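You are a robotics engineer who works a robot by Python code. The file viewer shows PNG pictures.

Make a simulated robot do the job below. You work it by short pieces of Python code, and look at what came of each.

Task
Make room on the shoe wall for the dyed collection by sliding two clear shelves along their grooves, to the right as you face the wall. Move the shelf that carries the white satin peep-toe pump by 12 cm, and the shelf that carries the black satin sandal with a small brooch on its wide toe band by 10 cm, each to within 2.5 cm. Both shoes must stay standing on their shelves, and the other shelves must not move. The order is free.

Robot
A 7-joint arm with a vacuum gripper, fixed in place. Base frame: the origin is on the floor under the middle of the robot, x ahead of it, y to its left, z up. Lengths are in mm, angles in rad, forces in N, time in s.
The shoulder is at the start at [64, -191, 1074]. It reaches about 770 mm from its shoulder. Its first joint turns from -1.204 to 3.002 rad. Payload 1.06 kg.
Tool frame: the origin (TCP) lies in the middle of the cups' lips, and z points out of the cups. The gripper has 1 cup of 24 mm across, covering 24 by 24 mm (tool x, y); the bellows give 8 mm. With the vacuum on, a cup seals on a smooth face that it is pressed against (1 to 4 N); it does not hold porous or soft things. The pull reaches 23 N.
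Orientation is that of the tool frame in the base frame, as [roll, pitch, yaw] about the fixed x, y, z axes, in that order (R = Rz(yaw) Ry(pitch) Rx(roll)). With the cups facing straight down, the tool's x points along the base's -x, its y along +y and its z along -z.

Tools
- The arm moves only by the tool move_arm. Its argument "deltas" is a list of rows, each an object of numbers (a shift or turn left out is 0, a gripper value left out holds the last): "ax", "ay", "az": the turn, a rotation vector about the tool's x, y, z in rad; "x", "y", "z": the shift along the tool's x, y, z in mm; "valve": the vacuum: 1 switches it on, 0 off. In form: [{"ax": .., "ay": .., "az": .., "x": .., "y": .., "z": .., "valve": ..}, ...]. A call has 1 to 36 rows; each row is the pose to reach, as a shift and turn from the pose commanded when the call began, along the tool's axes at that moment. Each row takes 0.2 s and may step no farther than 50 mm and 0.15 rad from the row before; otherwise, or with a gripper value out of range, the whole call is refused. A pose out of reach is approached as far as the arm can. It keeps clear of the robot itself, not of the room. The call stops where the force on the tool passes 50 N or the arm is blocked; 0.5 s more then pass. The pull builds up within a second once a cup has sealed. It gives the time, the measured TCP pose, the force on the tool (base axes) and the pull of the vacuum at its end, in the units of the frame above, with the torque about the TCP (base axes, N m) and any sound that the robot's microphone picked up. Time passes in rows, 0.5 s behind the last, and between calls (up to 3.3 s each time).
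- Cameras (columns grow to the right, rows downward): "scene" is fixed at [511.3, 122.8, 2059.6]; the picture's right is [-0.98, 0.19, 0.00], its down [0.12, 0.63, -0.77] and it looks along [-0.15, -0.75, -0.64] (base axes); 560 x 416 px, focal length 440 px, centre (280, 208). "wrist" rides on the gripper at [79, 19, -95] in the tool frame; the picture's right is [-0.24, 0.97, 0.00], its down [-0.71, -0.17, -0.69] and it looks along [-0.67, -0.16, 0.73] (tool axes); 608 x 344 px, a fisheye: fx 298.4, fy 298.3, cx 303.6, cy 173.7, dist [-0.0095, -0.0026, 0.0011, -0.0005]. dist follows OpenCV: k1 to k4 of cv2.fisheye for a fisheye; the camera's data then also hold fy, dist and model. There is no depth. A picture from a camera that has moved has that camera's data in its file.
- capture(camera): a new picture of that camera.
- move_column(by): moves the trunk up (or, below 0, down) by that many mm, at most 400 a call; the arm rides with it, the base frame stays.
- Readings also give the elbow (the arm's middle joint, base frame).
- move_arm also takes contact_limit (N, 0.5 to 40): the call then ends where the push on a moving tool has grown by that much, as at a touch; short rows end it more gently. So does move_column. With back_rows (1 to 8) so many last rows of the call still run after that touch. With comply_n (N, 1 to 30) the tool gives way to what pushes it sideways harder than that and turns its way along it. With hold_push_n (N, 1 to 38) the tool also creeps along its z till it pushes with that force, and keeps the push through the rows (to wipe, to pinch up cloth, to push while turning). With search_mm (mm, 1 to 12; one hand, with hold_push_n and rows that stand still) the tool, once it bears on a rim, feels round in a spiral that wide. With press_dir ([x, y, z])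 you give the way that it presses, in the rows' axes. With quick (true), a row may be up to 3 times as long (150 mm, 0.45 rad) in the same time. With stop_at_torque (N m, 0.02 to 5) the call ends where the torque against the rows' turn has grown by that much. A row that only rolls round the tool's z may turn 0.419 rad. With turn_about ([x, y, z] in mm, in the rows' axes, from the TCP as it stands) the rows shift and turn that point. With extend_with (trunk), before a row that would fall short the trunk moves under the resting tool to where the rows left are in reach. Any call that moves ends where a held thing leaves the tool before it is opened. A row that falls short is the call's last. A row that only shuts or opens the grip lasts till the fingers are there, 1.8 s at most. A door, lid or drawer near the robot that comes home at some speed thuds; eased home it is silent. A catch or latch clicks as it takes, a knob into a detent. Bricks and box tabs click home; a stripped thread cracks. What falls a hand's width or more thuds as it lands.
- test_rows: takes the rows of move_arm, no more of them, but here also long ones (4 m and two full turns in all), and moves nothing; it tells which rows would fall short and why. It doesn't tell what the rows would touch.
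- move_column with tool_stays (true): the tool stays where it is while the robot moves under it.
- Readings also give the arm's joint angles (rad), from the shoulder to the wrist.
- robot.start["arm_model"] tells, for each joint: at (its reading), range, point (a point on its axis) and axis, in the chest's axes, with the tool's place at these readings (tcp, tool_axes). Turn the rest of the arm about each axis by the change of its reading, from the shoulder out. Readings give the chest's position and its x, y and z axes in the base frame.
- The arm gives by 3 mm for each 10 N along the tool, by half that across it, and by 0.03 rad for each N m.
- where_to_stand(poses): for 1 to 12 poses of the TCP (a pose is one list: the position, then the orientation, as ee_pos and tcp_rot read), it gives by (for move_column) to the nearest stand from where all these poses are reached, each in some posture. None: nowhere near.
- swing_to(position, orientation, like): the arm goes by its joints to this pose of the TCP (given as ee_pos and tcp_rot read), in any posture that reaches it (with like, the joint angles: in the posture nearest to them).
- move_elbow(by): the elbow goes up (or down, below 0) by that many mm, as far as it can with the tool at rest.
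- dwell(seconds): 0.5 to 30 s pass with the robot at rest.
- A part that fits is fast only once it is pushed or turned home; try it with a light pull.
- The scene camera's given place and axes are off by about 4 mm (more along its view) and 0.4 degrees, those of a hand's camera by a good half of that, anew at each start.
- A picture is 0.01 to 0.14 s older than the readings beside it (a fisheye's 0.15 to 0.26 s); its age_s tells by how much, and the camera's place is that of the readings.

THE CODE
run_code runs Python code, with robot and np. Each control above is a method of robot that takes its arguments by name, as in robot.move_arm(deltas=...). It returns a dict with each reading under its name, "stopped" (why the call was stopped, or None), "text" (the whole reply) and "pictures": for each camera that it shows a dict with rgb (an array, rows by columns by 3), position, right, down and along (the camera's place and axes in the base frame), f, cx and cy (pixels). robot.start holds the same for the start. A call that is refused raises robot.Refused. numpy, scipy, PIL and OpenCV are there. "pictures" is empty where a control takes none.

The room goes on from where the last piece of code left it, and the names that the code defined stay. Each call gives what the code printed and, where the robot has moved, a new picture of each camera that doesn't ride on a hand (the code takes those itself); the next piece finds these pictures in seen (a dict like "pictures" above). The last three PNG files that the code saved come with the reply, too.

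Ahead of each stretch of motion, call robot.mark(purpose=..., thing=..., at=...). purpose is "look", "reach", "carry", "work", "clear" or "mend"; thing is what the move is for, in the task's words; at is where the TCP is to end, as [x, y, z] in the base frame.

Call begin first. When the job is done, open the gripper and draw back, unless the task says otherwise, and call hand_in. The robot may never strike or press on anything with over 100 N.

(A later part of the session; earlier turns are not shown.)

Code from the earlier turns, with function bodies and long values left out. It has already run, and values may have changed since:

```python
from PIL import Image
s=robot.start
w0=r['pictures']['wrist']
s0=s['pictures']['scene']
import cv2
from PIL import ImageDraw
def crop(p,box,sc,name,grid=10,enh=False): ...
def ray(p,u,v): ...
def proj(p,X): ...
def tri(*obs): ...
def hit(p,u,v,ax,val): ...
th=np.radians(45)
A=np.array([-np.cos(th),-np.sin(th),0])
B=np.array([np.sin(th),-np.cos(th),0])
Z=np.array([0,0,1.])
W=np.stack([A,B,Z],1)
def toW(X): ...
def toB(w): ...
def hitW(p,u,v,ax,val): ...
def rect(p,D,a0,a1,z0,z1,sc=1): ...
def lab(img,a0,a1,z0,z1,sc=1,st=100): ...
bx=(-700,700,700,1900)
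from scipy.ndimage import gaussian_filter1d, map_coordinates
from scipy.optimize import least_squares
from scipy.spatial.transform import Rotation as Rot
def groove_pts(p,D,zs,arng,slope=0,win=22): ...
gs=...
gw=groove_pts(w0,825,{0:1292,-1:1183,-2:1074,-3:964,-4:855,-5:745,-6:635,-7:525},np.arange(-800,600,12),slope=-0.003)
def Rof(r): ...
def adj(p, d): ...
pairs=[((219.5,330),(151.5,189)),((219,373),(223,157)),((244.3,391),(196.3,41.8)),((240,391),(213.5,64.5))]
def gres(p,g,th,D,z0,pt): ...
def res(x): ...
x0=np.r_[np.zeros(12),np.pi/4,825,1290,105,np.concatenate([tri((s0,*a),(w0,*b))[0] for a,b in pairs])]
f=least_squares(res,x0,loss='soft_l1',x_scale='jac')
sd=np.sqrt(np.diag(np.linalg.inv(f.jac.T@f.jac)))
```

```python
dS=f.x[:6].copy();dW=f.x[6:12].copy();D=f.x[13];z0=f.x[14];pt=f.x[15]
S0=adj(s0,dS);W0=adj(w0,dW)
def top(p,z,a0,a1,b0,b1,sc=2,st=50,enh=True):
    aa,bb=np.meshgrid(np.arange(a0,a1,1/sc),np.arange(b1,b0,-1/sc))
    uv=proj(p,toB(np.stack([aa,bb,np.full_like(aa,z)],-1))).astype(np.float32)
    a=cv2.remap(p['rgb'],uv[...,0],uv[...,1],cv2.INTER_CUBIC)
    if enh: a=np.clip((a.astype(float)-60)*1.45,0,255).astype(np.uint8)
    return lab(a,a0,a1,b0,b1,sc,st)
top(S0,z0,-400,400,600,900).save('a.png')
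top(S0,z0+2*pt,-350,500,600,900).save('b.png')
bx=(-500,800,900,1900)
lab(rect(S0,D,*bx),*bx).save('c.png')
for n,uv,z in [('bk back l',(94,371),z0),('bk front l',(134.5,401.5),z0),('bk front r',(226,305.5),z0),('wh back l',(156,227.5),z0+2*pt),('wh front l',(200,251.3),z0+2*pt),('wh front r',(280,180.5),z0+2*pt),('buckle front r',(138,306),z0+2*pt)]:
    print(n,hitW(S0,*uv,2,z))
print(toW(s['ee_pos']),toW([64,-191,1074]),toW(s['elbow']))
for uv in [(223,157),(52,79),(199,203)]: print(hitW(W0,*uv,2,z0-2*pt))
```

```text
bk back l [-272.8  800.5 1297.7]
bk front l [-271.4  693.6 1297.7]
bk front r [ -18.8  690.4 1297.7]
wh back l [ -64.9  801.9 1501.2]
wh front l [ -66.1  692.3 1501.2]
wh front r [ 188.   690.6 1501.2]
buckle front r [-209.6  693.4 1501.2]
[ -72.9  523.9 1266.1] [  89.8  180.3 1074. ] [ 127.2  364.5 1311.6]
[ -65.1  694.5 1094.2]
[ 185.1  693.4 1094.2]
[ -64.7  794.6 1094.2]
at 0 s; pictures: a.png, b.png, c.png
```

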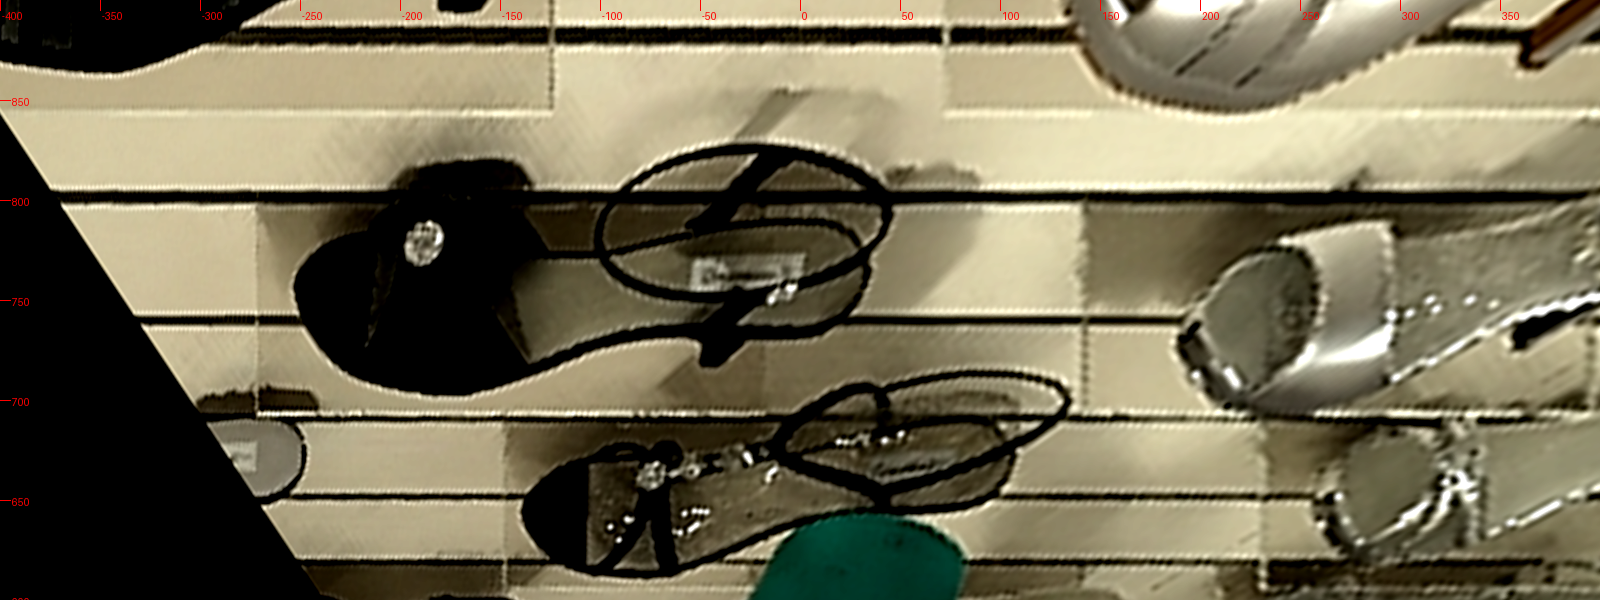

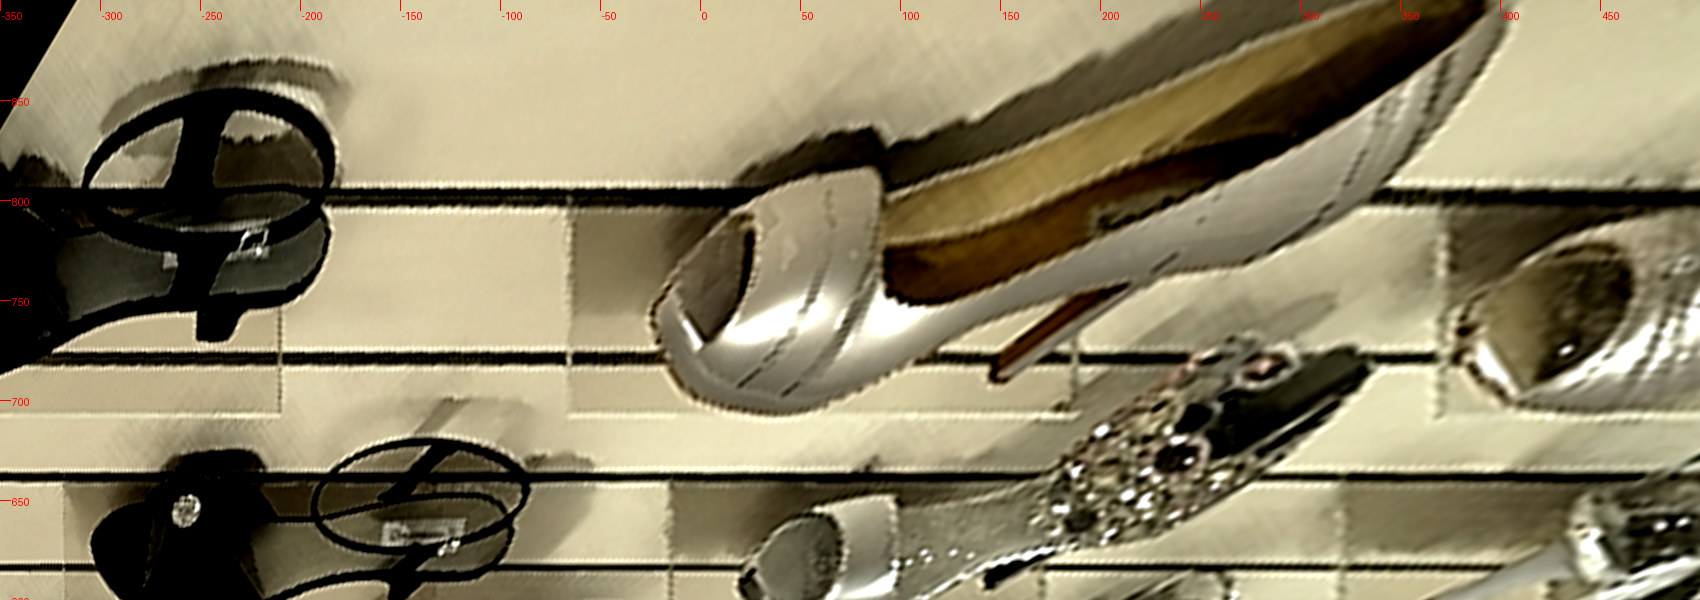

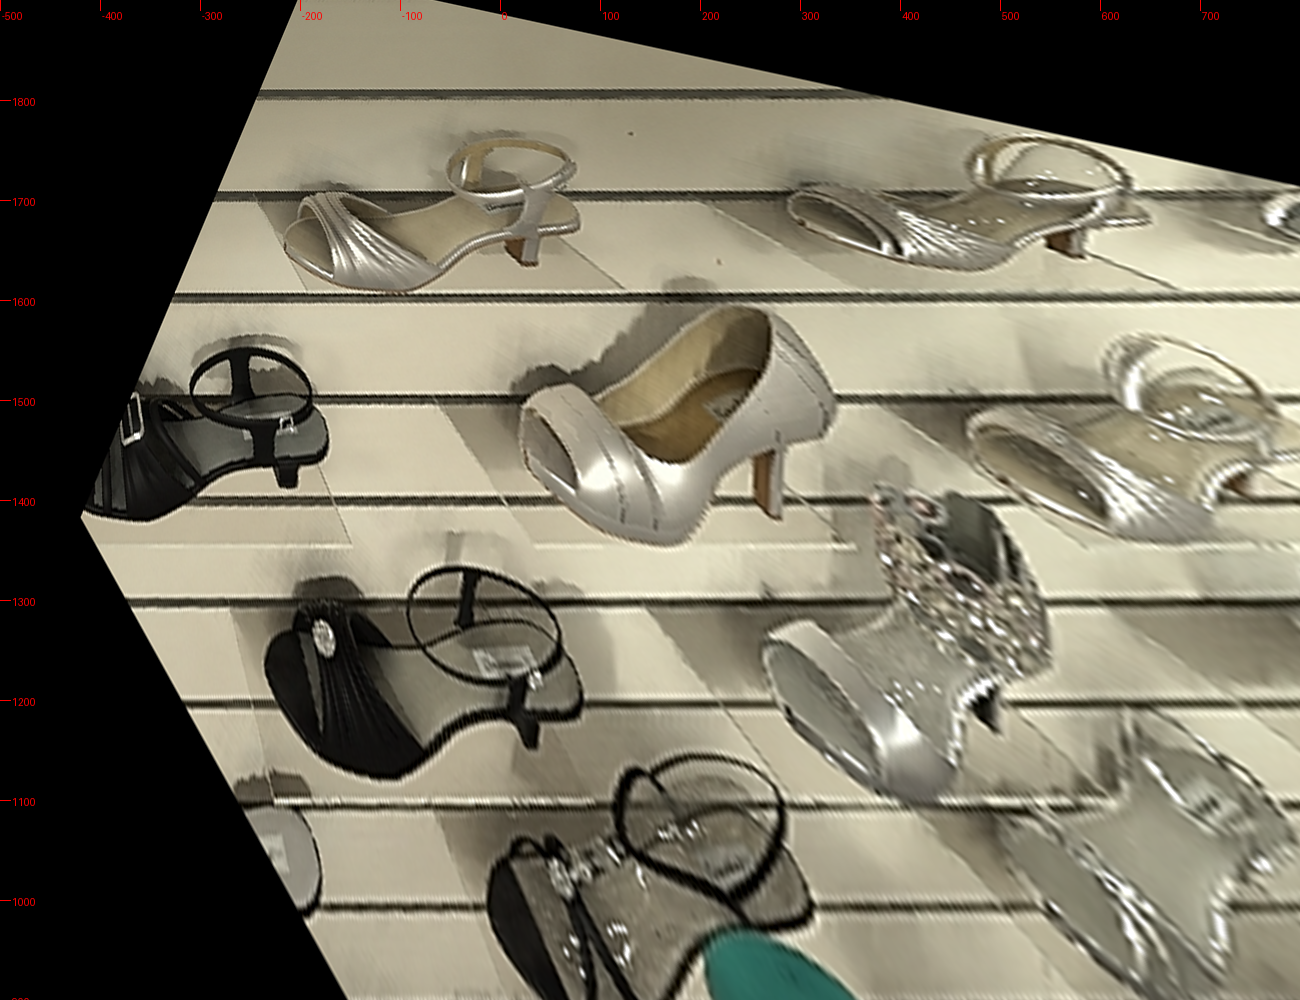

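```python
R0=Rof(s);P0=np.array(s['ee_pos'])
def sil(p,u,v):
    o,d=ray(p,u,v);o=R0.T@(o-P0);d=R0.T@d
    t=-(o[:2]@d[:2])/(d[:2]@d[:2]);X=o+t*d;return round(np.hypot(*X[:2]),1),round(X[2],1)
for n,uv in [('lip',(537,330)),('lip',(655,330)),('bel',(543,372)),('bel',(646,375)),('nut',(558,400)),('nut',(626,400)),('b2',(547,440)),('b2',(638,440)),('b4',(542,495)),('body',(457,565)),('body',(722,575))]:
    print(n,sil(W0,uv[0]/2-.25,uv[1]/2-.25))
for n,uv in [('valve',(257,367)),('valve',(254,344)),('flange',(291,352)),('motor',(252,312)),('body',(287,358))]: print(n,sil(S0,*uv))
def ori(tilt,yaw,roll):
    # tilt up, yaw to the right, roll: 0 camera below, 90 camera left, 180 above, -90 right
    t,y,r=np.radians([tilt,yaw,roll])
    z=np.array([np.sin(y)*np.cos(t),np.cos(y)*np.cos(t),np.sin(t)])
    rt=np.array([np.cos(y),-np.sin(y),0]);dn=np.cross(z,rt)
    x=dn*np.cos(r)-rt*np.sin(r)
    return W@np.stack([x,np.cross(z,x),z],1)
def pose(w,R): return [float(v) for v in np.r_[toB(w),Rot.from_matrix(R).as_euler('xyz')]]
print(toW(ori(0,0,0)[:,0]),toW(ori(0,0,90)[:,0]))
for tilt,yaw in [(0,0),(20,0),(30,0),(20,-15),(30,-15),(30,-25),(40,-25)]:
  for roll in (90,):
    R=ori(tilt,yaw,roll)
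    r1=robot.where_to_stand(poses=[pose(w,R) for w in [(-305,660,1280),(-305,770,1297),(-184,770,1297)]])
    r2=robot.where_to_stand(poses=[pose(w,R) for w in [(-100,660,1480),(-100,770,1500),(45,770,1500)]])
    print(tilt,yaw,roll,r1['text'],'|',r2['text'])
```

```text
lip (np.float64(13.8), np.float64(-3.7))
lip (np.float64(10.6), np.float64(-2.3))
bel (np.float64(11.6), np.float64(-14.9))
bel (np.float64(8.2), np.float64(-14.6))
nut (np.float64(8.3), np.float64(-21.3))
nut (np.float64(4.2), np.float64(-20.5))
b2 (np.float64(9.7), np.float64(-30.8))
b2 (np.float64(6.1), np.float64(-30.0))
b4 (np.float64(9.7), np.float64(-42.1))
body (np.float64(21.3), np.float64(-57.4))
body (np.float64(17.7), np.float64(-57.6))
valve (np.float64(37.8), np.float64(-28.4))
valve (np.float64(41.0), np.float64(-106.0))
flange (np.float64(25.6), np.float64(-76.8))
motor (np.float64(41.3), np.float64(-198.7))
body (np.float64(18.7), np.float64(-55.6))
[ 0.  0. -1.] [-1.  0. -0.]
0 0 90 by: None | by: None
20 0 90 by: None | by: 100.0
30 0 90 by: None | by: 100.0
20 -15 90 by: None | by: 100.0
30 -15 90 by: None | by: 100.0
30 -25 90 by: None | by: 100.0
40 -25 90 by: None | by: 100.0
at 0 s; pictures: scene
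```

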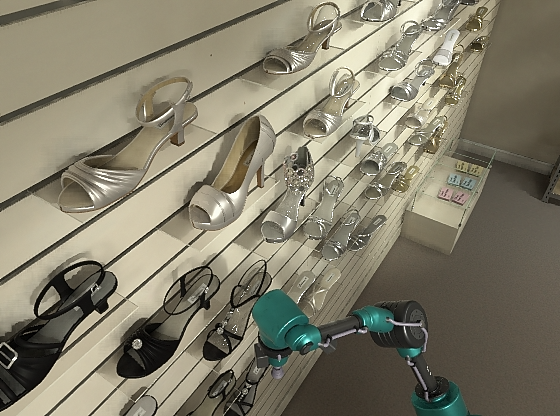

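```python
am=s['arm_model'];q0=np.array(am['at']);rng=np.array(am['range'])
def fk(q,st):
    R=np.eye(3);t=np.zeros(3);pts=[]
    for i in range(7):
        p=np.array(am['point'][i]);ax=np.array(am['axis'][i]);ax/=np.linalg.norm(ax)
        pts.append(R@p+t)
        Ri=Rot.from_rotvec(ax*(q[i]-q0[i])).as_matrix()
        t=t+R@(p-Ri@p);R=R@Ri
    C=np.array(st['chest axes']).T;c=np.array(st['chest position'])
    return C@(R@am['tcp']+t)+c,C@R@np.array(am['tool_axes']).T,np.array(pts)@C.T+c
print(fk(q0,s))
for b in (715,735,755):
  for tilt,yaw in [(0,0),(20,0),(30,0),(0,-15),(20,-15),(30,-15),(20,-30),(30,-30),(-20,-25)]:
    R=ori(tilt,yaw,90)
    r1=robot.where_to_stand(poses=[pose(w,R) for w in [(-302,b,1297),(-184,b,1297)]])
    r2=robot.where_to_stand(poses=[pose(w,R) for w in [(-97,b,1500),(45,b,1500)]])
    wr=toB([-302,b,1297])-183*R[:,2]
    print(b,tilt,yaw,r1['text'],round(np.linalg.norm(wr-[64,-191,1074])),'|',r2['text'],round(np.linalg.norm(toB([-97,b,1500])-183*R[:,2]-[64,-191,1074])))
```

```text
(array([ 422.975 , -318.8   , 1264.9283]), array([[-1.    ,  0.    ,  0.0007],
       [ 0.    ,  1.    , -0.0002],
       [-0.0007, -0.0001, -1.    ]]), array([[  64.632 , -125.2   , 1073.16  ],
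       [  64.632 , -192.2   , 1073.16  ],
       [  89.3904, -244.5   , 1142.7088],
       [ 169.3174, -349.2   , 1310.2166],
       [ 242.4912, -336.8   , 1367.2291],
       [ 422.8912, -318.8   , 1447.823 ],
       [ 422.968 , -318.8   , 1392.8816]]))
715 0 0 by: None 572 | by: 100.0 583
715 20 0 by: 0.0 558 | by: 100.0 546
715 30 0 by: 0.0 559 | by: 100.0 537
715 0 -15 by: 0.0 544 | by: 100.0 574
715 20 -15 by: 0.0 531 | by: 100.0 537
715 30 -15 by: 0.0 535 | by: 100.0 528
715 20 -30 by: 0.0 518 | by: 100.0 539
715 30 -30 by: 0.0 522 | by: 100.0 530
715 -20 -25 by: 100.0 572 | by: None 629
735 0 0 by: None 584 | by: 100.0 595
735 20 0 by: None 571 | by: 100.0 560
735 30 0 by: None 573 | by: 100.0 551
735 0 -15 by: 0.0 558 | by: 100.0 586
735 20 -15 by: 0.0 545 | by: 100.0 551
735 30 -15 by: 0.0 549 | by: 100.0 543
735 20 -30 by: 0.0 533 | by: 100.0 554
735 30 -30 by: 0.0 538 | by: 100.0 546
735 -20 -25 by: None 585 | by: None 641
755 0 0 by: None 597 | by: None 608
755 20 0 by: None 584 | by: 100.0 574
755 30 0 by: None 587 | by: 100.0 566
755 0 -15 by: None 572 | by: 100.0 599
755 20 -15 by: 0.0 560 | by: 100.0 565
755 30 -15 by: 0.0 564 | by: 100.0 558
755 20 -30 by: 0.0 548 | by: 100.0 569
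755 30 -30 by: 0.0 553 | by: 100.0 561
755 -20 -25 by: None 599 | by: None 654
at 0 s; pictures: scene
```

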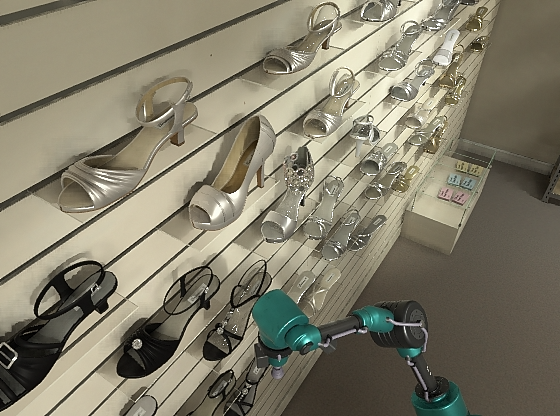

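```python
from scipy.spatial.transform import Slerp
for uv in [(257,367),(265,367),(257,357.5),(266.5,356),(254,344)]:
    print(uv,[ (R0.T@(hit(S0,*uv,1,P0[1]+dy)-P0)).round(0) for dy in (-15,8,15)])
def rows_of(poses,P,R):
    out=[]
    for p,Rp in poses:
        d=R.T@(p-P);rv=Rot.from_matrix(R.T@Rp).as_rotvec()
        out.append(dict(zip(['x','y','z','ax','ay','az'],map(float,np.r_[d,rv]))))
    return out
def ease(n,r=.25):
    t=(np.arange(n)+.5)/n;v=np.minimum(1,np.minimum(t,1-t)/r);return np.minimum(1,np.cumsum(v)/v.sum())
def line(P,R,P1,R1,n,r=.25):
    sl=Slerp([0,1],Rot.from_matrix([R,R1]));return [(P+(P1-P)*t,sl(t).as_matrix()) for t in ease(n,r)]
def ik(p,R,q,st):
    def e(x):
        a,b,_=fk(x,st);return np.r_[(a-p)/100,Rot.from_matrix(b@R.T).as_rotvec(),.02*(x-q)]
    return least_squares(e,np.clip(q,rng[:,0]+1e-3,rng[:,1]-1e-3),bounds=(rng[:,0],rng[:,1])).x
for roll in (-30,-90,-120,60,90):
    R1=ori(30,-15,roll)
    ps=line(P0,R0,toB([-305,660,1298]),R1,24)+[(toB([-305,735,1303]),R1),(toB([-184,735,1303]),R1)]
    q=q0.copy()
    for p,R in ps[:25]: q=ik(p,R,q,s)
    print(roll,q.round(2),toW(fk(q,s)[2][3]),'cam',toW(R1@[79,19,-95]),robot.test_rows(deltas=rows_of(ps,P0,R0))['text'])
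```

```text
(257, 367) [array([-36., -15., -10.]), array([-39.,   8., -50.]), array([-40.,  15., -62.])]
(265, 367) [array([-21., -15.,  -5.]), array([-24.,   8., -45.]), array([-25.,  15., -57.])]
(257, 357.5) [array([-35., -15., -43.]), array([-38.,   8., -81.]), array([-39.,  15., -93.])]
(266.5, 356) [array([-17., -15., -42.]), array([-21.,   8., -81.]), array([-22.,  15., -92.])]
(254, 344) [array([-40., -15., -89.]), array([ -42.,    8., -125.]), array([ -43.,   15., -136.])]
-30 [-0.8   2.57  1.32  0.91 -0.4  -0.83  1.41] [   6.2  465.  1139.9] cam [  33.5  -35.9 -115. ] would fall short: row 25 (row 25: joint 2 at its end (1 is at the shoulder); short by 69.0 mm and 0.0 rad; another posture of the arm reaches the last pose; with extend_with the robot looks for a place from which the rows are in reach)
-90 [-0.8   2.57  1.32  0.91 -0.4  -0.83  0.36] [   6.2  465.  1139.8] cam [ 95.1 -49.8 -64. ] would fall short: row 25 (row 25: joint 2 at its end (1 is at the shoulder); short by 69.0 mm and 0.0 rad; another posture of the arm reaches the last pose; with extend_with the robot looks for a place from which the rows are in reach)
-120 [-0.8   2.57  1.32  0.91 -0.4  -0.83 -0.16] [   6.2  465.  1139.8] cam [ 99.5 -70.4 -27.5] would fall short: row 7, 8, 9, 10, 11, 12, 13, 14, 15, 16, 17, 18, 19, 25 (row 7: joint 2, 6 at its end (1 is at the shoulder); short by 17.0 mm and 0.14 rad; another posture of the arm reaches the last pose; with extend_with the robot looks for a place from which the rows are in reach)
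60 [-0.8   2.57  1.32  0.91 -0.4  -0.83  2.98] [   6.2  465.  1139.9] cam [-56.9 -88.5 -67.5] would fall short: row 25 (row 25: joint 2 at its end (1 is at the shoulder); short by 69.0 mm and 0.0 rad; another posture of the arm reaches the last pose; with extend_with the robot looks for a place from which the rows are in reach)
90 [-1.    2.57  1.82  0.99 -0.39 -0.75  3.  ] [   1.3  469.9 1101.7] cam [ -52.6 -109.1  -31. ] would fall short: row 23, 24, 25, 26 (row 23: joint 2, 7 at its end (1 is at the shoulder); short by 6.0 mm and 0.052 rad; another posture of the arm reaches the last pose; with extend_with the robot looks for a place from which the rows are in reach)
at 0 s; pictures: scene
```

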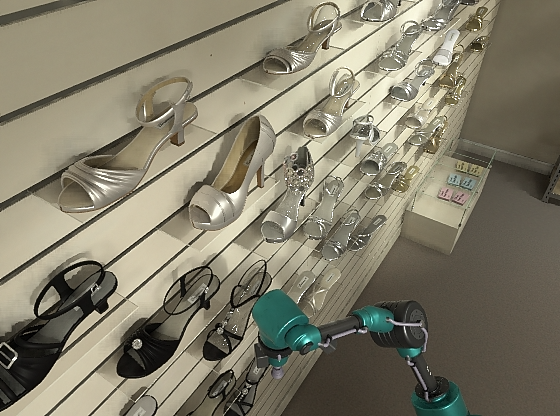

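```python
for tilt in (0,12,25):
  for b in (703,712):
    for yaw in (-5,-10,-15,-20,-25,-30,-35):
        R1=ori(tilt,yaw,-90)
        ps=line(P0,R0,toB([-290,660,1298]),R1,12)+[(toB([-297,b,1298]),R1),(toB([-184,b,1298]),R1)]
        t=robot.test_rows(deltas=rows_of(ps,P0,R0))['text']
        if 'would fall short' not in t: break
    print(tilt,b,yaw,t[:150])
R1=ori(20,-25,-90)
for tilt in (10,20,30):
  for b in (710,725,740):
    for yaw in (0,):
        R2=ori(tilt,yaw,-90)
        ps=line(P0,R0,toB([-290,660,1298]),R1,12)+[(toB([-184,705,1298]),R1),(toB([-190,650,1298]),R1),(toB([-95,650,1500]),R2),(toB([-95,b,1500]),R2),(toB([45,b,1500]),R2)]
        print(tilt,b,yaw,robot.test_rows(deltas=rows_of(ps,P0,R0))['text'][:250])
```

```text
0 703 -20 every row is in reach
0 712 -25 every row is in reach
12 703 -20 every row is in reach
12 712 -20 every row is in reach
25 703 -15 every row is in reach
25 712 -20 every row is in reach
10 710 0 every row is in reach
10 725 0 every row is in reach
10 740 0 would fall short: row 16 (row 16: joint 2 at its end (1 is at the shoulder); short by 14.0 mm and 0.0 rad; another posture of the arm reaches the last pose; with extend_with the robot looks for a place from which the rows are in reach)
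20 710 0 every row is in reach
20 725 0 every row is in reach
20 740 0 every row is in reach
30 710 0 every row is in reach
30 725 0 every row is in reach
30 740 0 every row is in reach
at 0 s; pictures: scene
```

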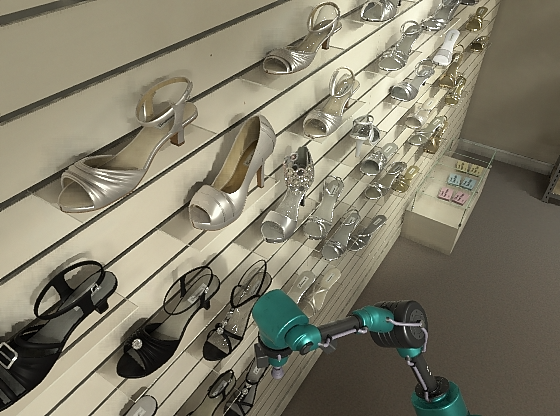

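```python
Rk=ori(12,-20,-90)
Pk=toB([-298,662,1297])
ps=line(P0,R0,Pk,Rk,21)
rows=rows_of(ps,P0,R0)
print(max(toW(p+R@[79,19,-95])[1] for p,R in ps))
t=robot.test_rows(deltas=rows)['text'];print(t)
def rep(r):
    print(r['text']);print('W pos',toW(r['ee_pos']),'F',toW(r['contact_force']),'z',(Rof(r)[:,2]@W).round(3))
if 'every row' in t:
    robot.mark(purpose='reach',thing='shelf that carries the black satin sandal with a small brooch',at=[float(v) for v in Pk])
    r1=robot.move_arm(deltas=rows);rep(r1)
    cmdP,cmdR=Pk,Rk
    w1=robot.capture(camera='wrist')['pictures']['wrist']
    crop(w1,(0,0,608,344),2,'a.png',grid=50)
    crop(w1,(220,70,400,230),6,'b.png',enh=True)
```

```text
605.4
every row is in reach
time: 4.5
ee_pos: [678.3, -256.2, 1295.9]
tcp_rot: [-1.363, 0.004, -2.012]
contact_force: [-0.1, -0.7, 0.2]
wrist_torque: [0.01, 0.02, 0.0]
pull: 0.2
joint angles: [-0.424, 2.543, 0.941, 1.435, 0.264, -1.114, 0.244]
elbow: [280.9, -343.1, 1223.1]
joints allow a turn about the tool's z of: [3.316, -3.316]
trunk travel left (down, up): [-369.0, 124.0]
chest position: [47.1, -0.8, 1082.4]
chest axes: [[0.8815, 0.0, -0.4722], [0.0, 1.0, 0.0], [0.4722, 0.0, 0.8815]]
W pos [-298.5  660.8 1295.9] F [0.6 0.4 0.2] z [-0.329  0.921  0.206]
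at 4 s; pictures: scene, a.png, b.png
```

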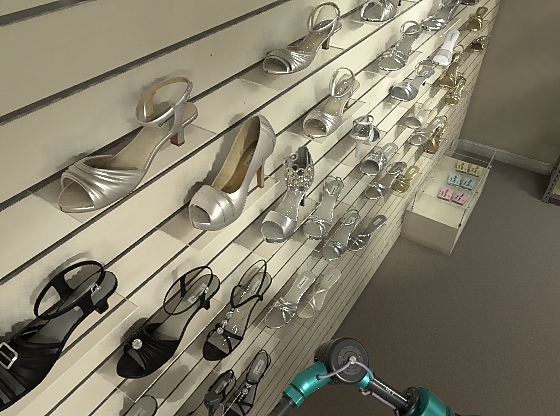

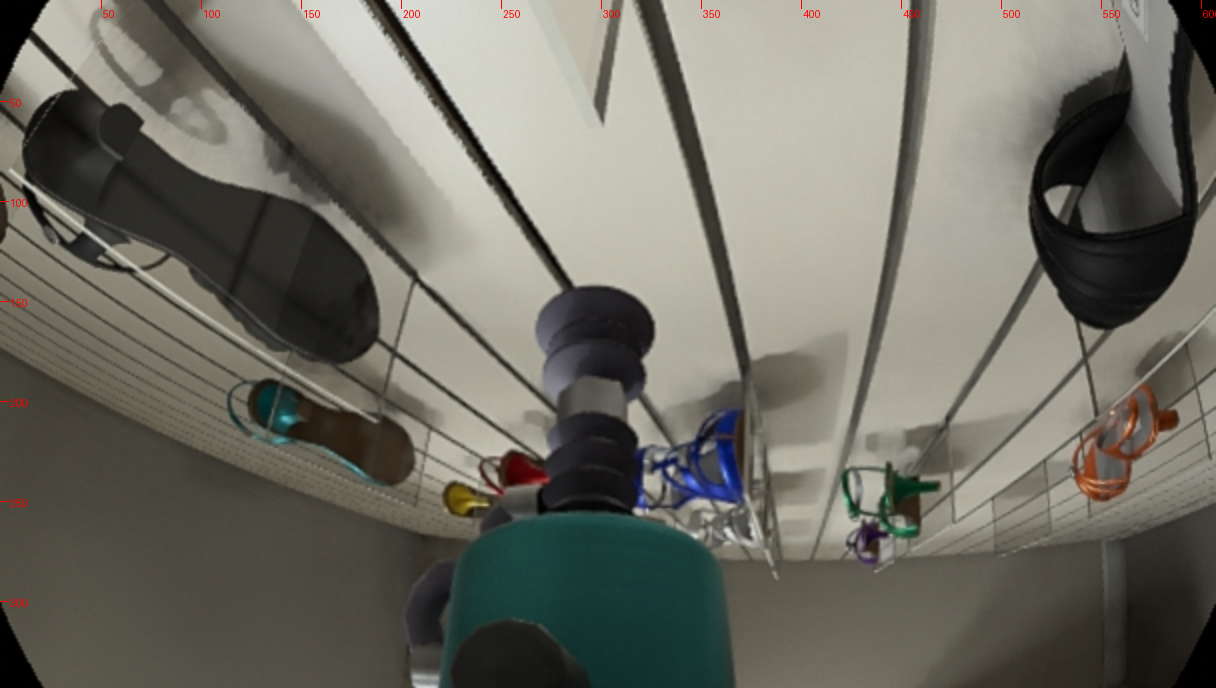

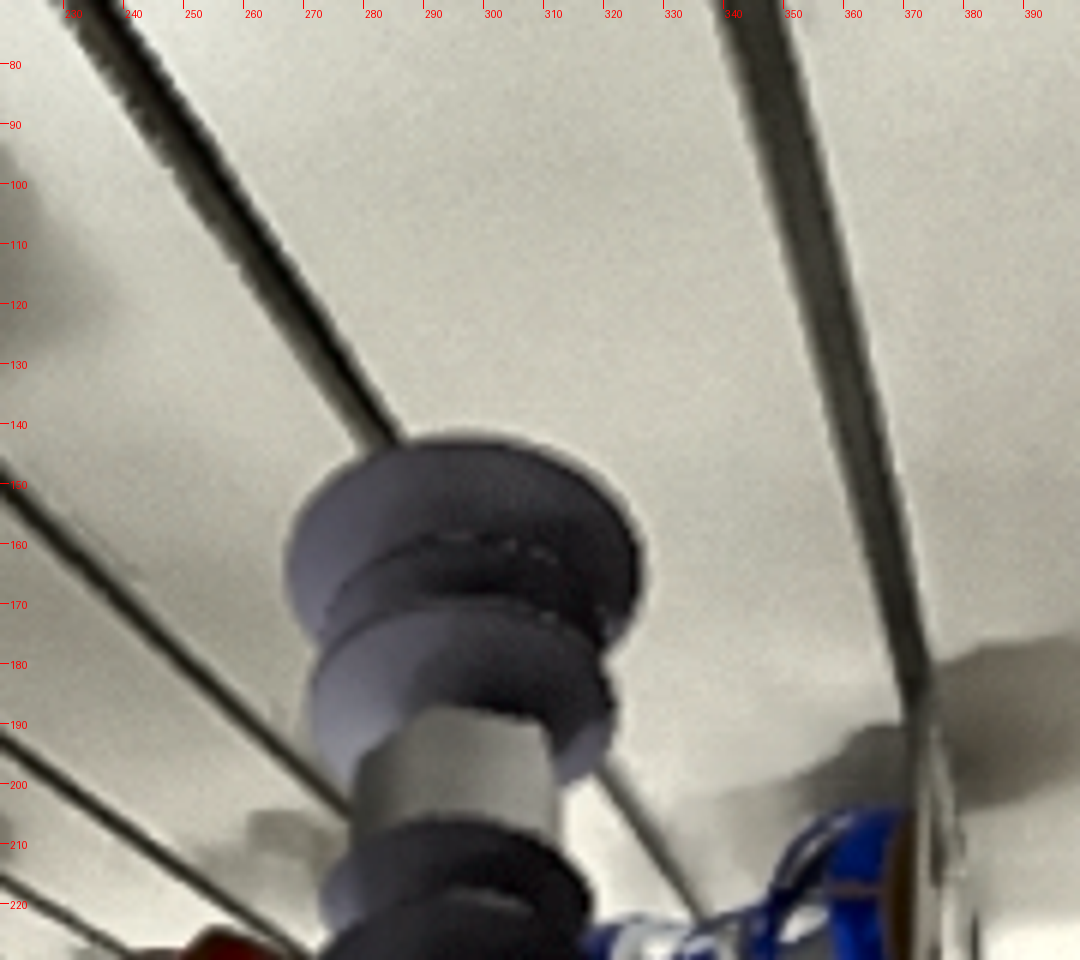

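```python
s1=seen['scene']
crop(w1,(255,0,345,80),12,'a.png',grid=5)
W1=adj(w1,dW)
g1=groove_pts(W1,D,{k:z0+k*pt for k in (-3,-2,-1,0,1,2)},np.arange(-700,-200,10))
for k in np.unique(g1[:,0]):
    m=g1[g1[:,0]==k]; print(k,len(m),m[:,4].mean()-z0-k*pt)
sils=[((267,163),(327.3,164)),((271,185),(322.6,187)),((228.3,282),(360.7,287))]
def cupres(Wc,r):
    R=Rof(r);P=np.array(r['ee_pos']);out=[]
    for l,rr in sils:
        v=[]
        for uv in (l,rr):
            o,d=ray(Wc,*uv);o=R.T@(o-P);d=R.T@d;v.append(abs(o[0]*d[1]-o[1]*d[0])/np.hypot(*d[:2]))
        out.append((v[0]-v[1])/2/.3)
    c=np.array([P+R@[12*np.cos(t),12*np.sin(t),0] for t in np.linspace(-.5,1,30)])
    out.append((proj(Wc,c)[:,1].min()-142.3)/1.5)
    return out
def res2(x):
    Wc=adj(w1,x[6:12])
    return np.r_[res(x),gres(Wc,g1[::2],*x[12:16])/.8,cupres(Wc,r1)]
f2=least_squares(res2,f.x,loss='soft_l1',x_scale='jac')
print(f2.x[:16],np.sqrt(np.diag(np.linalg.inv(f2.jac.T@f2.jac)))[:16],f2.cost,f2.fun[-4:],sep='\n')
W1=adj(w1,f2.x[6:12]);S0b=adj(s0,f2.x[:6])
print(toW(W1['position']))
for uv in [(301,62),(297,52),(302,52),(295,61)]:
    X,e=tri((W1,*uv),(S0b,134.5,401.5));print(uv,toW(X),e,hitW(W1,*uv,0,-272),hitW(W1,*uv,1,693))
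print(hitW(W1,308,0,0,-272),hitW(W1,268,0,1,693))
```

```text
-3.0 4 -0.7732209525161124
-2.0 19 -1.1511360912128907
-1.0 38 0.613646919563422
0.0 29 2.724264773557252
1.0 22 6.079046543944827
2.0 20 12.809932506802113
[   0.7807   -0.5146   -3.1617   -0.0038    0.0103    0.0003    2.4598   -0.6305    0.0509   -0.0005    0.0013   -0.0031    0.7859  798.8206
 1296.8899  102.0436]
[1.7049 2.4084 5.8426 0.0014 0.0017 0.0014 0.2376 0.9081 1.0929 0.0012 0.0013 0.0013 0.0016 1.5174 0.2625 0.6738]
57.50283180757673
[ 0.0403 -0.1358  0.2131 -4.3653]
[-193.7  602.8 1254.5]
(301, 62) [-273.6  693.5 1290.8] [0.6, 0.6] [-272.   690.8 1289.6] [-274.   693.  1290.5]
(297, 52) [-271.7  694.9 1290.7] [1.6, 1.6] [-272.   697.6 1292.2] [-268.2  693.  1290.3]
(302, 52) [-271.8  695.5 1289.1] [1.0, 1.0] [-272.   697.1 1289.9] [-268.6  693.  1288.4]
(295, 61) [-273.3  693.  1292.7] [0.3, 0.3] [-272.   692.  1292.3] [-272.9  693.  1292.7]
[-272.   740.3 1291.8] [-241.6  693.  1292.4]
at 4 s; pictures: a.png
```

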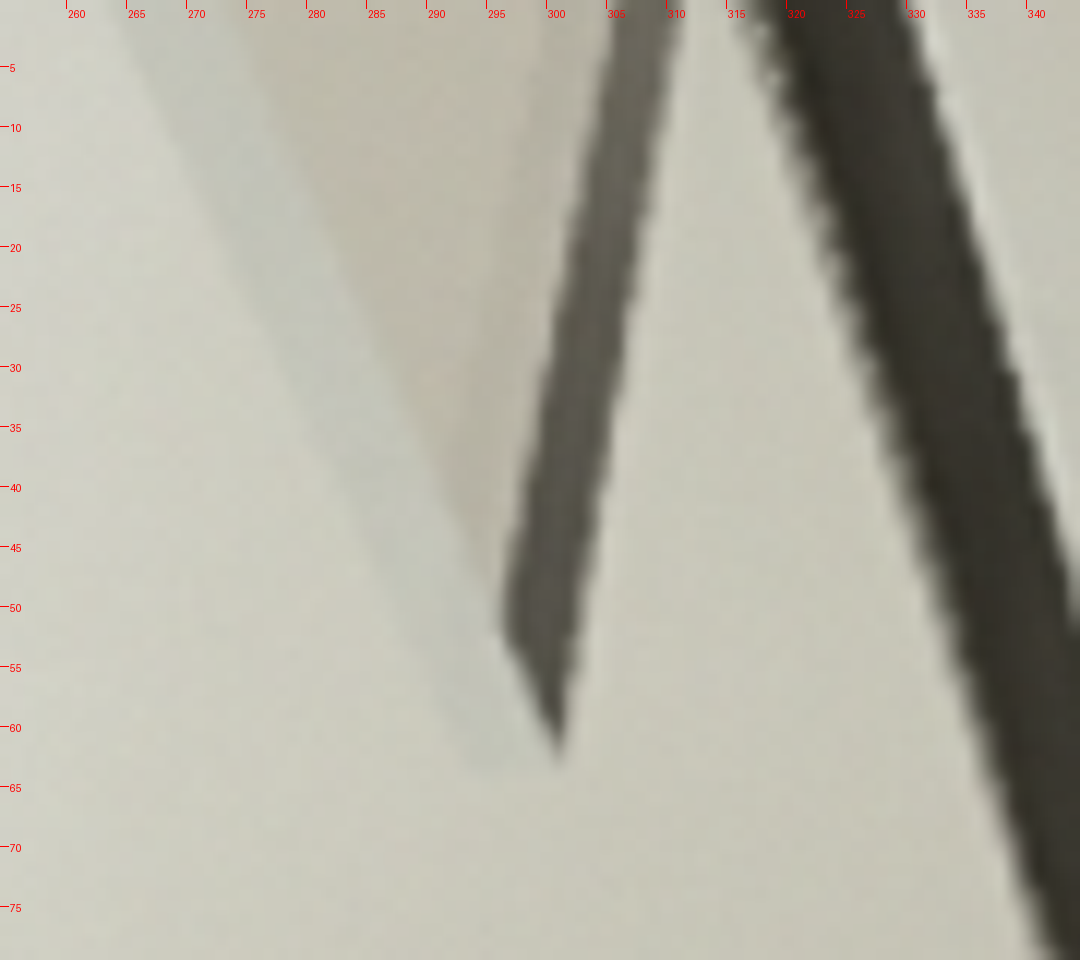

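```python
dS=f2.x[:6].copy();dW=f2.x[6:12].copy();D,z0,pt=f2.x[13:16];S0=adj(s0,dS)
def go(ps,**kw):
    global cmdP,cmdR
    rows=rows_of(ps,cmdP,cmdR)
    t=robot.test_rows(deltas=rows)['text']
    assert 'every row' in t,t
    r=robot.move_arm(deltas=rows,**kw);rep(r)
    if r['stopped']: cmdP,cmdR=np.array(r['ee_pos']),Rof(r)
    else: cmdP,cmdR=ps[-1]
    return r
L=lambda P:[float(v) for v in P]
BK='shelf that carries the black satin sandal with a small brooch'
P1=toB([-295,709,1296.7])
robot.mark(purpose='reach',thing=BK,at=L(P1))
r2=go(line(cmdP,cmdR,P1,Rk,6),contact_limit=5)
w2=robot.capture(camera='wrist')['pictures']['wrist']
crop(w2,(200,40,400,260),5,'a.png')
print(proj(adj(w2,dW),toB([-273.5,693,1292.2])))
```

```text
time: 6.9
ee_pos: [710.8, -292.8, 1296.6]
tcp_rot: [-1.364, 0.005, -2.013]
contact_force: [0.5, -0.9, 0.5]
wrist_torque: [0.01, 0.01, -0.02]
pull: 0.1
joint angles: [-0.476, 2.566, 0.92, 1.225, 0.248, -0.942, 0.258]
elbow: [290.8, -333.6, 1209.7]
joints allow a turn about the tool's z of: [3.142, -3.142]
trunk travel left (down, up): [-369.0, 124.0]
chest position: [47.0, -0.8, 1082.4]
chest axes: [[0.8815, 0.0, -0.4722], [0.0, 1.0, 0.0], [0.4722, 0.0, 0.8815]]
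W pos [-295.6  709.7 1296.6] F [0.3 1.  0.5] z [-0.328  0.922  0.205]
[283.2637 171.9209]
at 7 s; pictures: scene, a.png
```

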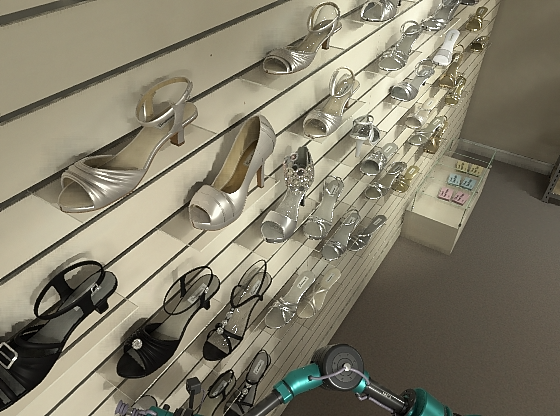

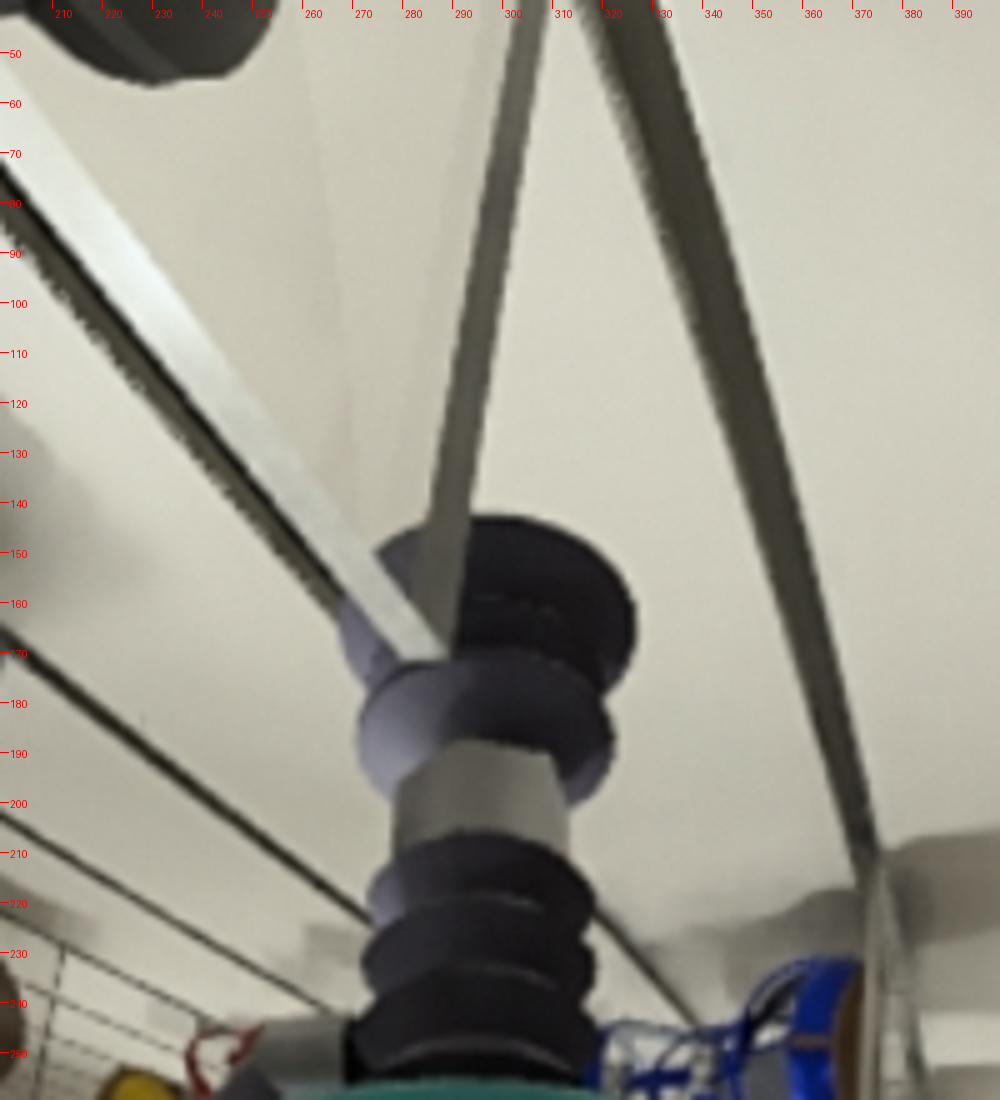

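```python
robot.mark(purpose='work',thing=BK,at=L(toB([-184,709,1296.2])))
r3=go(line(cmdP,cmdR,toB([-255,709,1296.2]),Rk,10,r=.15),contact_limit=20)
w3=robot.capture(camera='wrist')['pictures']['wrist']
crop(w3,(200,40,400,260),4,'a.png')
s3=robot.capture(camera='scene')['pictures']['scene']
top(adj(s3,dS),1293,-400,400,600,900).save('b.png')
```

```text
time: 9.4
ee_pos: [680.8, -318.2, 1293.1]
tcp_rot: [-1.363, 0.004, -2.01]
contact_force: [1.9, 1.7, 2.0]
wrist_torque: [-0.01, 0.07, -0.03]
pull: 0.0
joint angles: [-0.414, 2.431, 0.906, 1.393, 0.202, -0.97, 0.253]
elbow: [268.5, -369.6, 1211.5]
joints allow a turn about the tool's z of: [3.491, -3.491]
trunk travel left (down, up): [-369.0, 124.0]
chest position: [47.2, -0.5, 1082.4]
chest axes: [[0.8814, -0.0001, -0.4724], [0.0, 1.0, -0.0003], [0.4724, 0.0003, 0.8814]]
W pos [-256.4  706.4 1293.1] F [-2.5  0.1  2. ] z [-0.331  0.921  0.206]
at 9 s; pictures: scene, a.png, b.png
```

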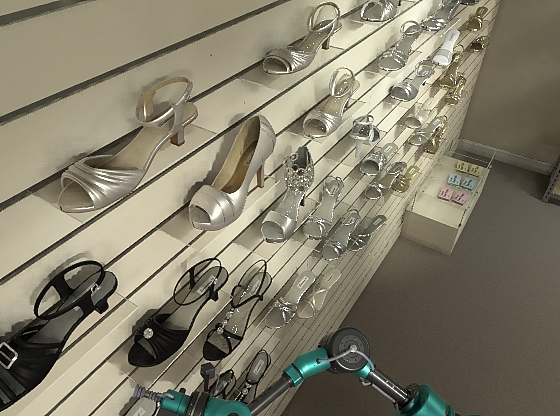

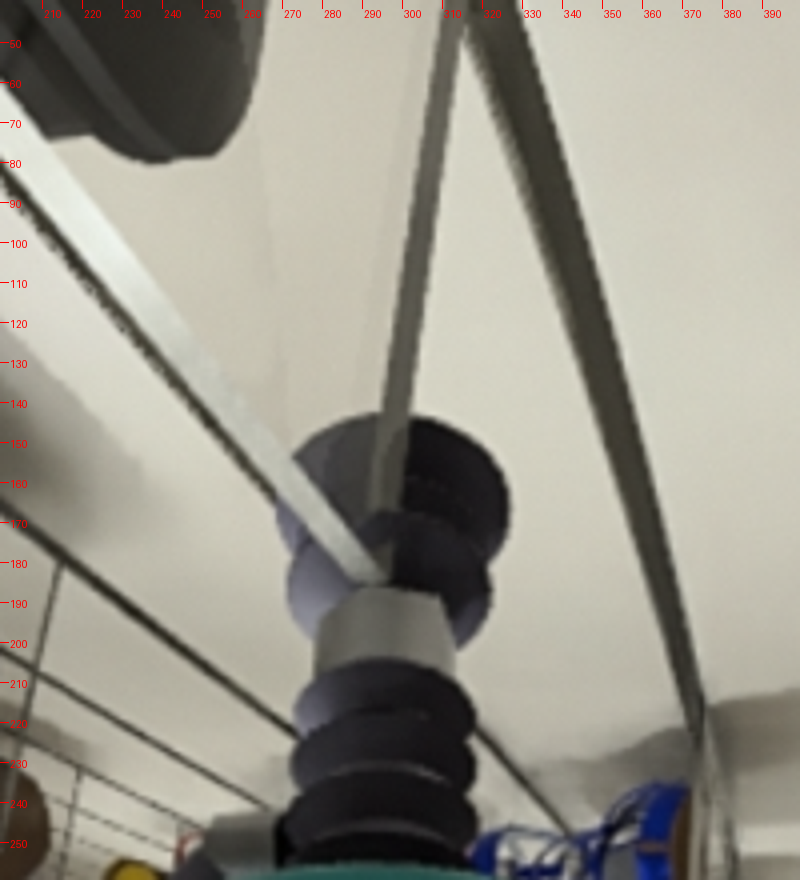

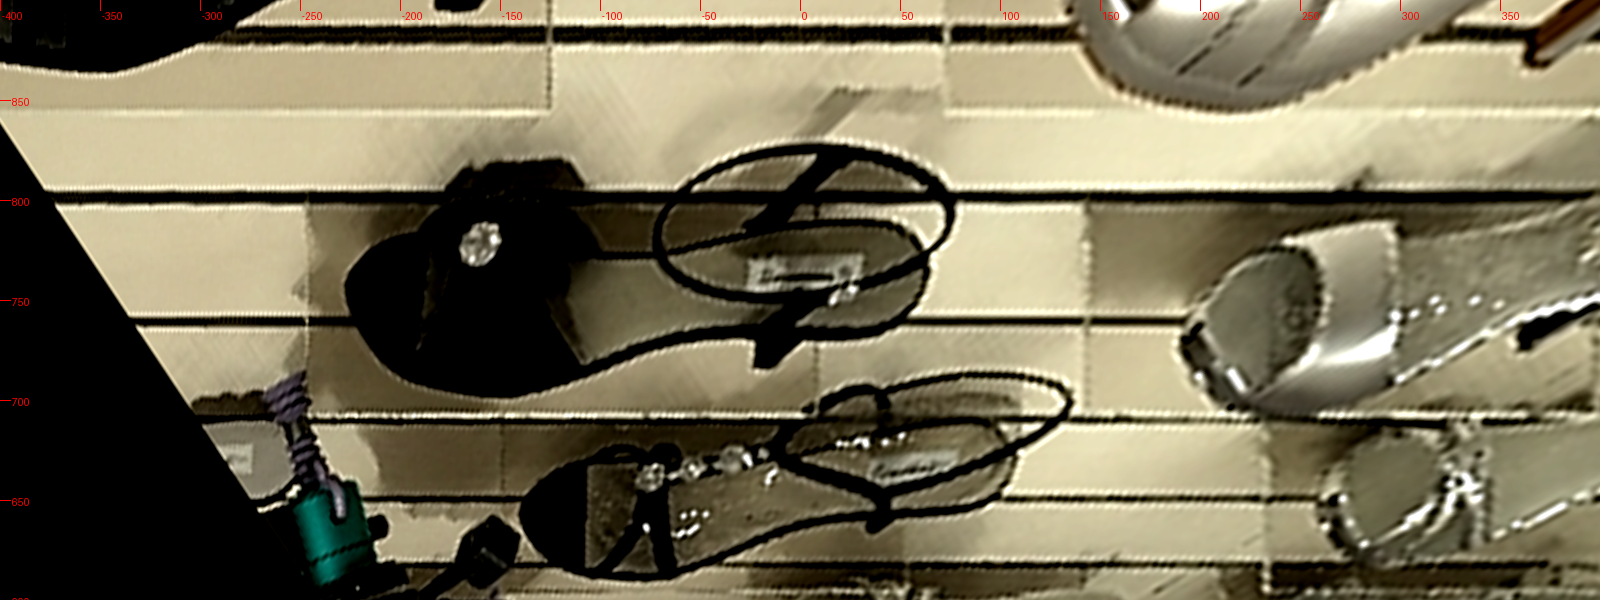

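```python
robot.mark(purpose='work',thing=BK,at=L(toB([-181,709.5,1296.6])))
r4=go(line(cmdP,cmdR,toB([-181,709.5,1296.6]),Rk,18,r=.12),contact_limit=15)
w4=robot.capture(camera='wrist')['pictures']['wrist']
crop(w4,(200,40,400,260),3,'a.png')
s4=robot.capture(camera='scene')['pictures']['scene']
a=top(S0,1293,-400,400,620,860);b=top(adj(s4,dS),1293,-400,400,620,860)
Image.fromarray(np.vstack([a,b])).save('b.png')
for n,uv in [('wh back l',(156,227.5)),('wh front l',(200,251.3)),('wh front r',(280,180.5)),('buckle front r',(138,306))]:
    print(n,hitW(S0,*uv,2,1496),hitW(S0,*uv,1,693))
```

```text
time: 13.4
ee_pos: [629.9, -370.3, 1295.2]
tcp_rot: [-1.363, 0.002, -2.01]
contact_force: [1.8, 2.0, 0.0]
wrist_torque: [0.02, -0.02, -0.03]
pull: 0.0
joint angles: [-0.325, 2.199, 0.908, 1.599, 0.145, -0.967, 0.176]
elbow: [218.1, -422.1, 1193.8]
joints allow a turn about the tool's z of: [3.491, -3.84]
trunk travel left (down, up): [-369.0, 124.0]
chest position: [47.1, -0.4, 1082.9]
chest axes: [[0.8817, -0.0002, -0.4717], [0.0, 1.0, -0.0003], [0.4717, 0.0003, 0.8817]]
W pos [-183.6  707.2 1295.2] F [-2.7 -0.1  0. ] z [-0.332  0.921  0.206]
wh back l [ -64.2  803.9 1496. ] [-144.7  693.  1614.2]
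wh front l [ -65.3  693.  1496. ] [ -65.3  693.  1496. ]
wh front r [ 191.7  691.5 1496. ] [ 193.9  693.  1494. ]
buckle front r [-210.4  694.1 1496. ] [-211.   693.  1497.5]
at 13 s; pictures: scene, a.png, b.png
```

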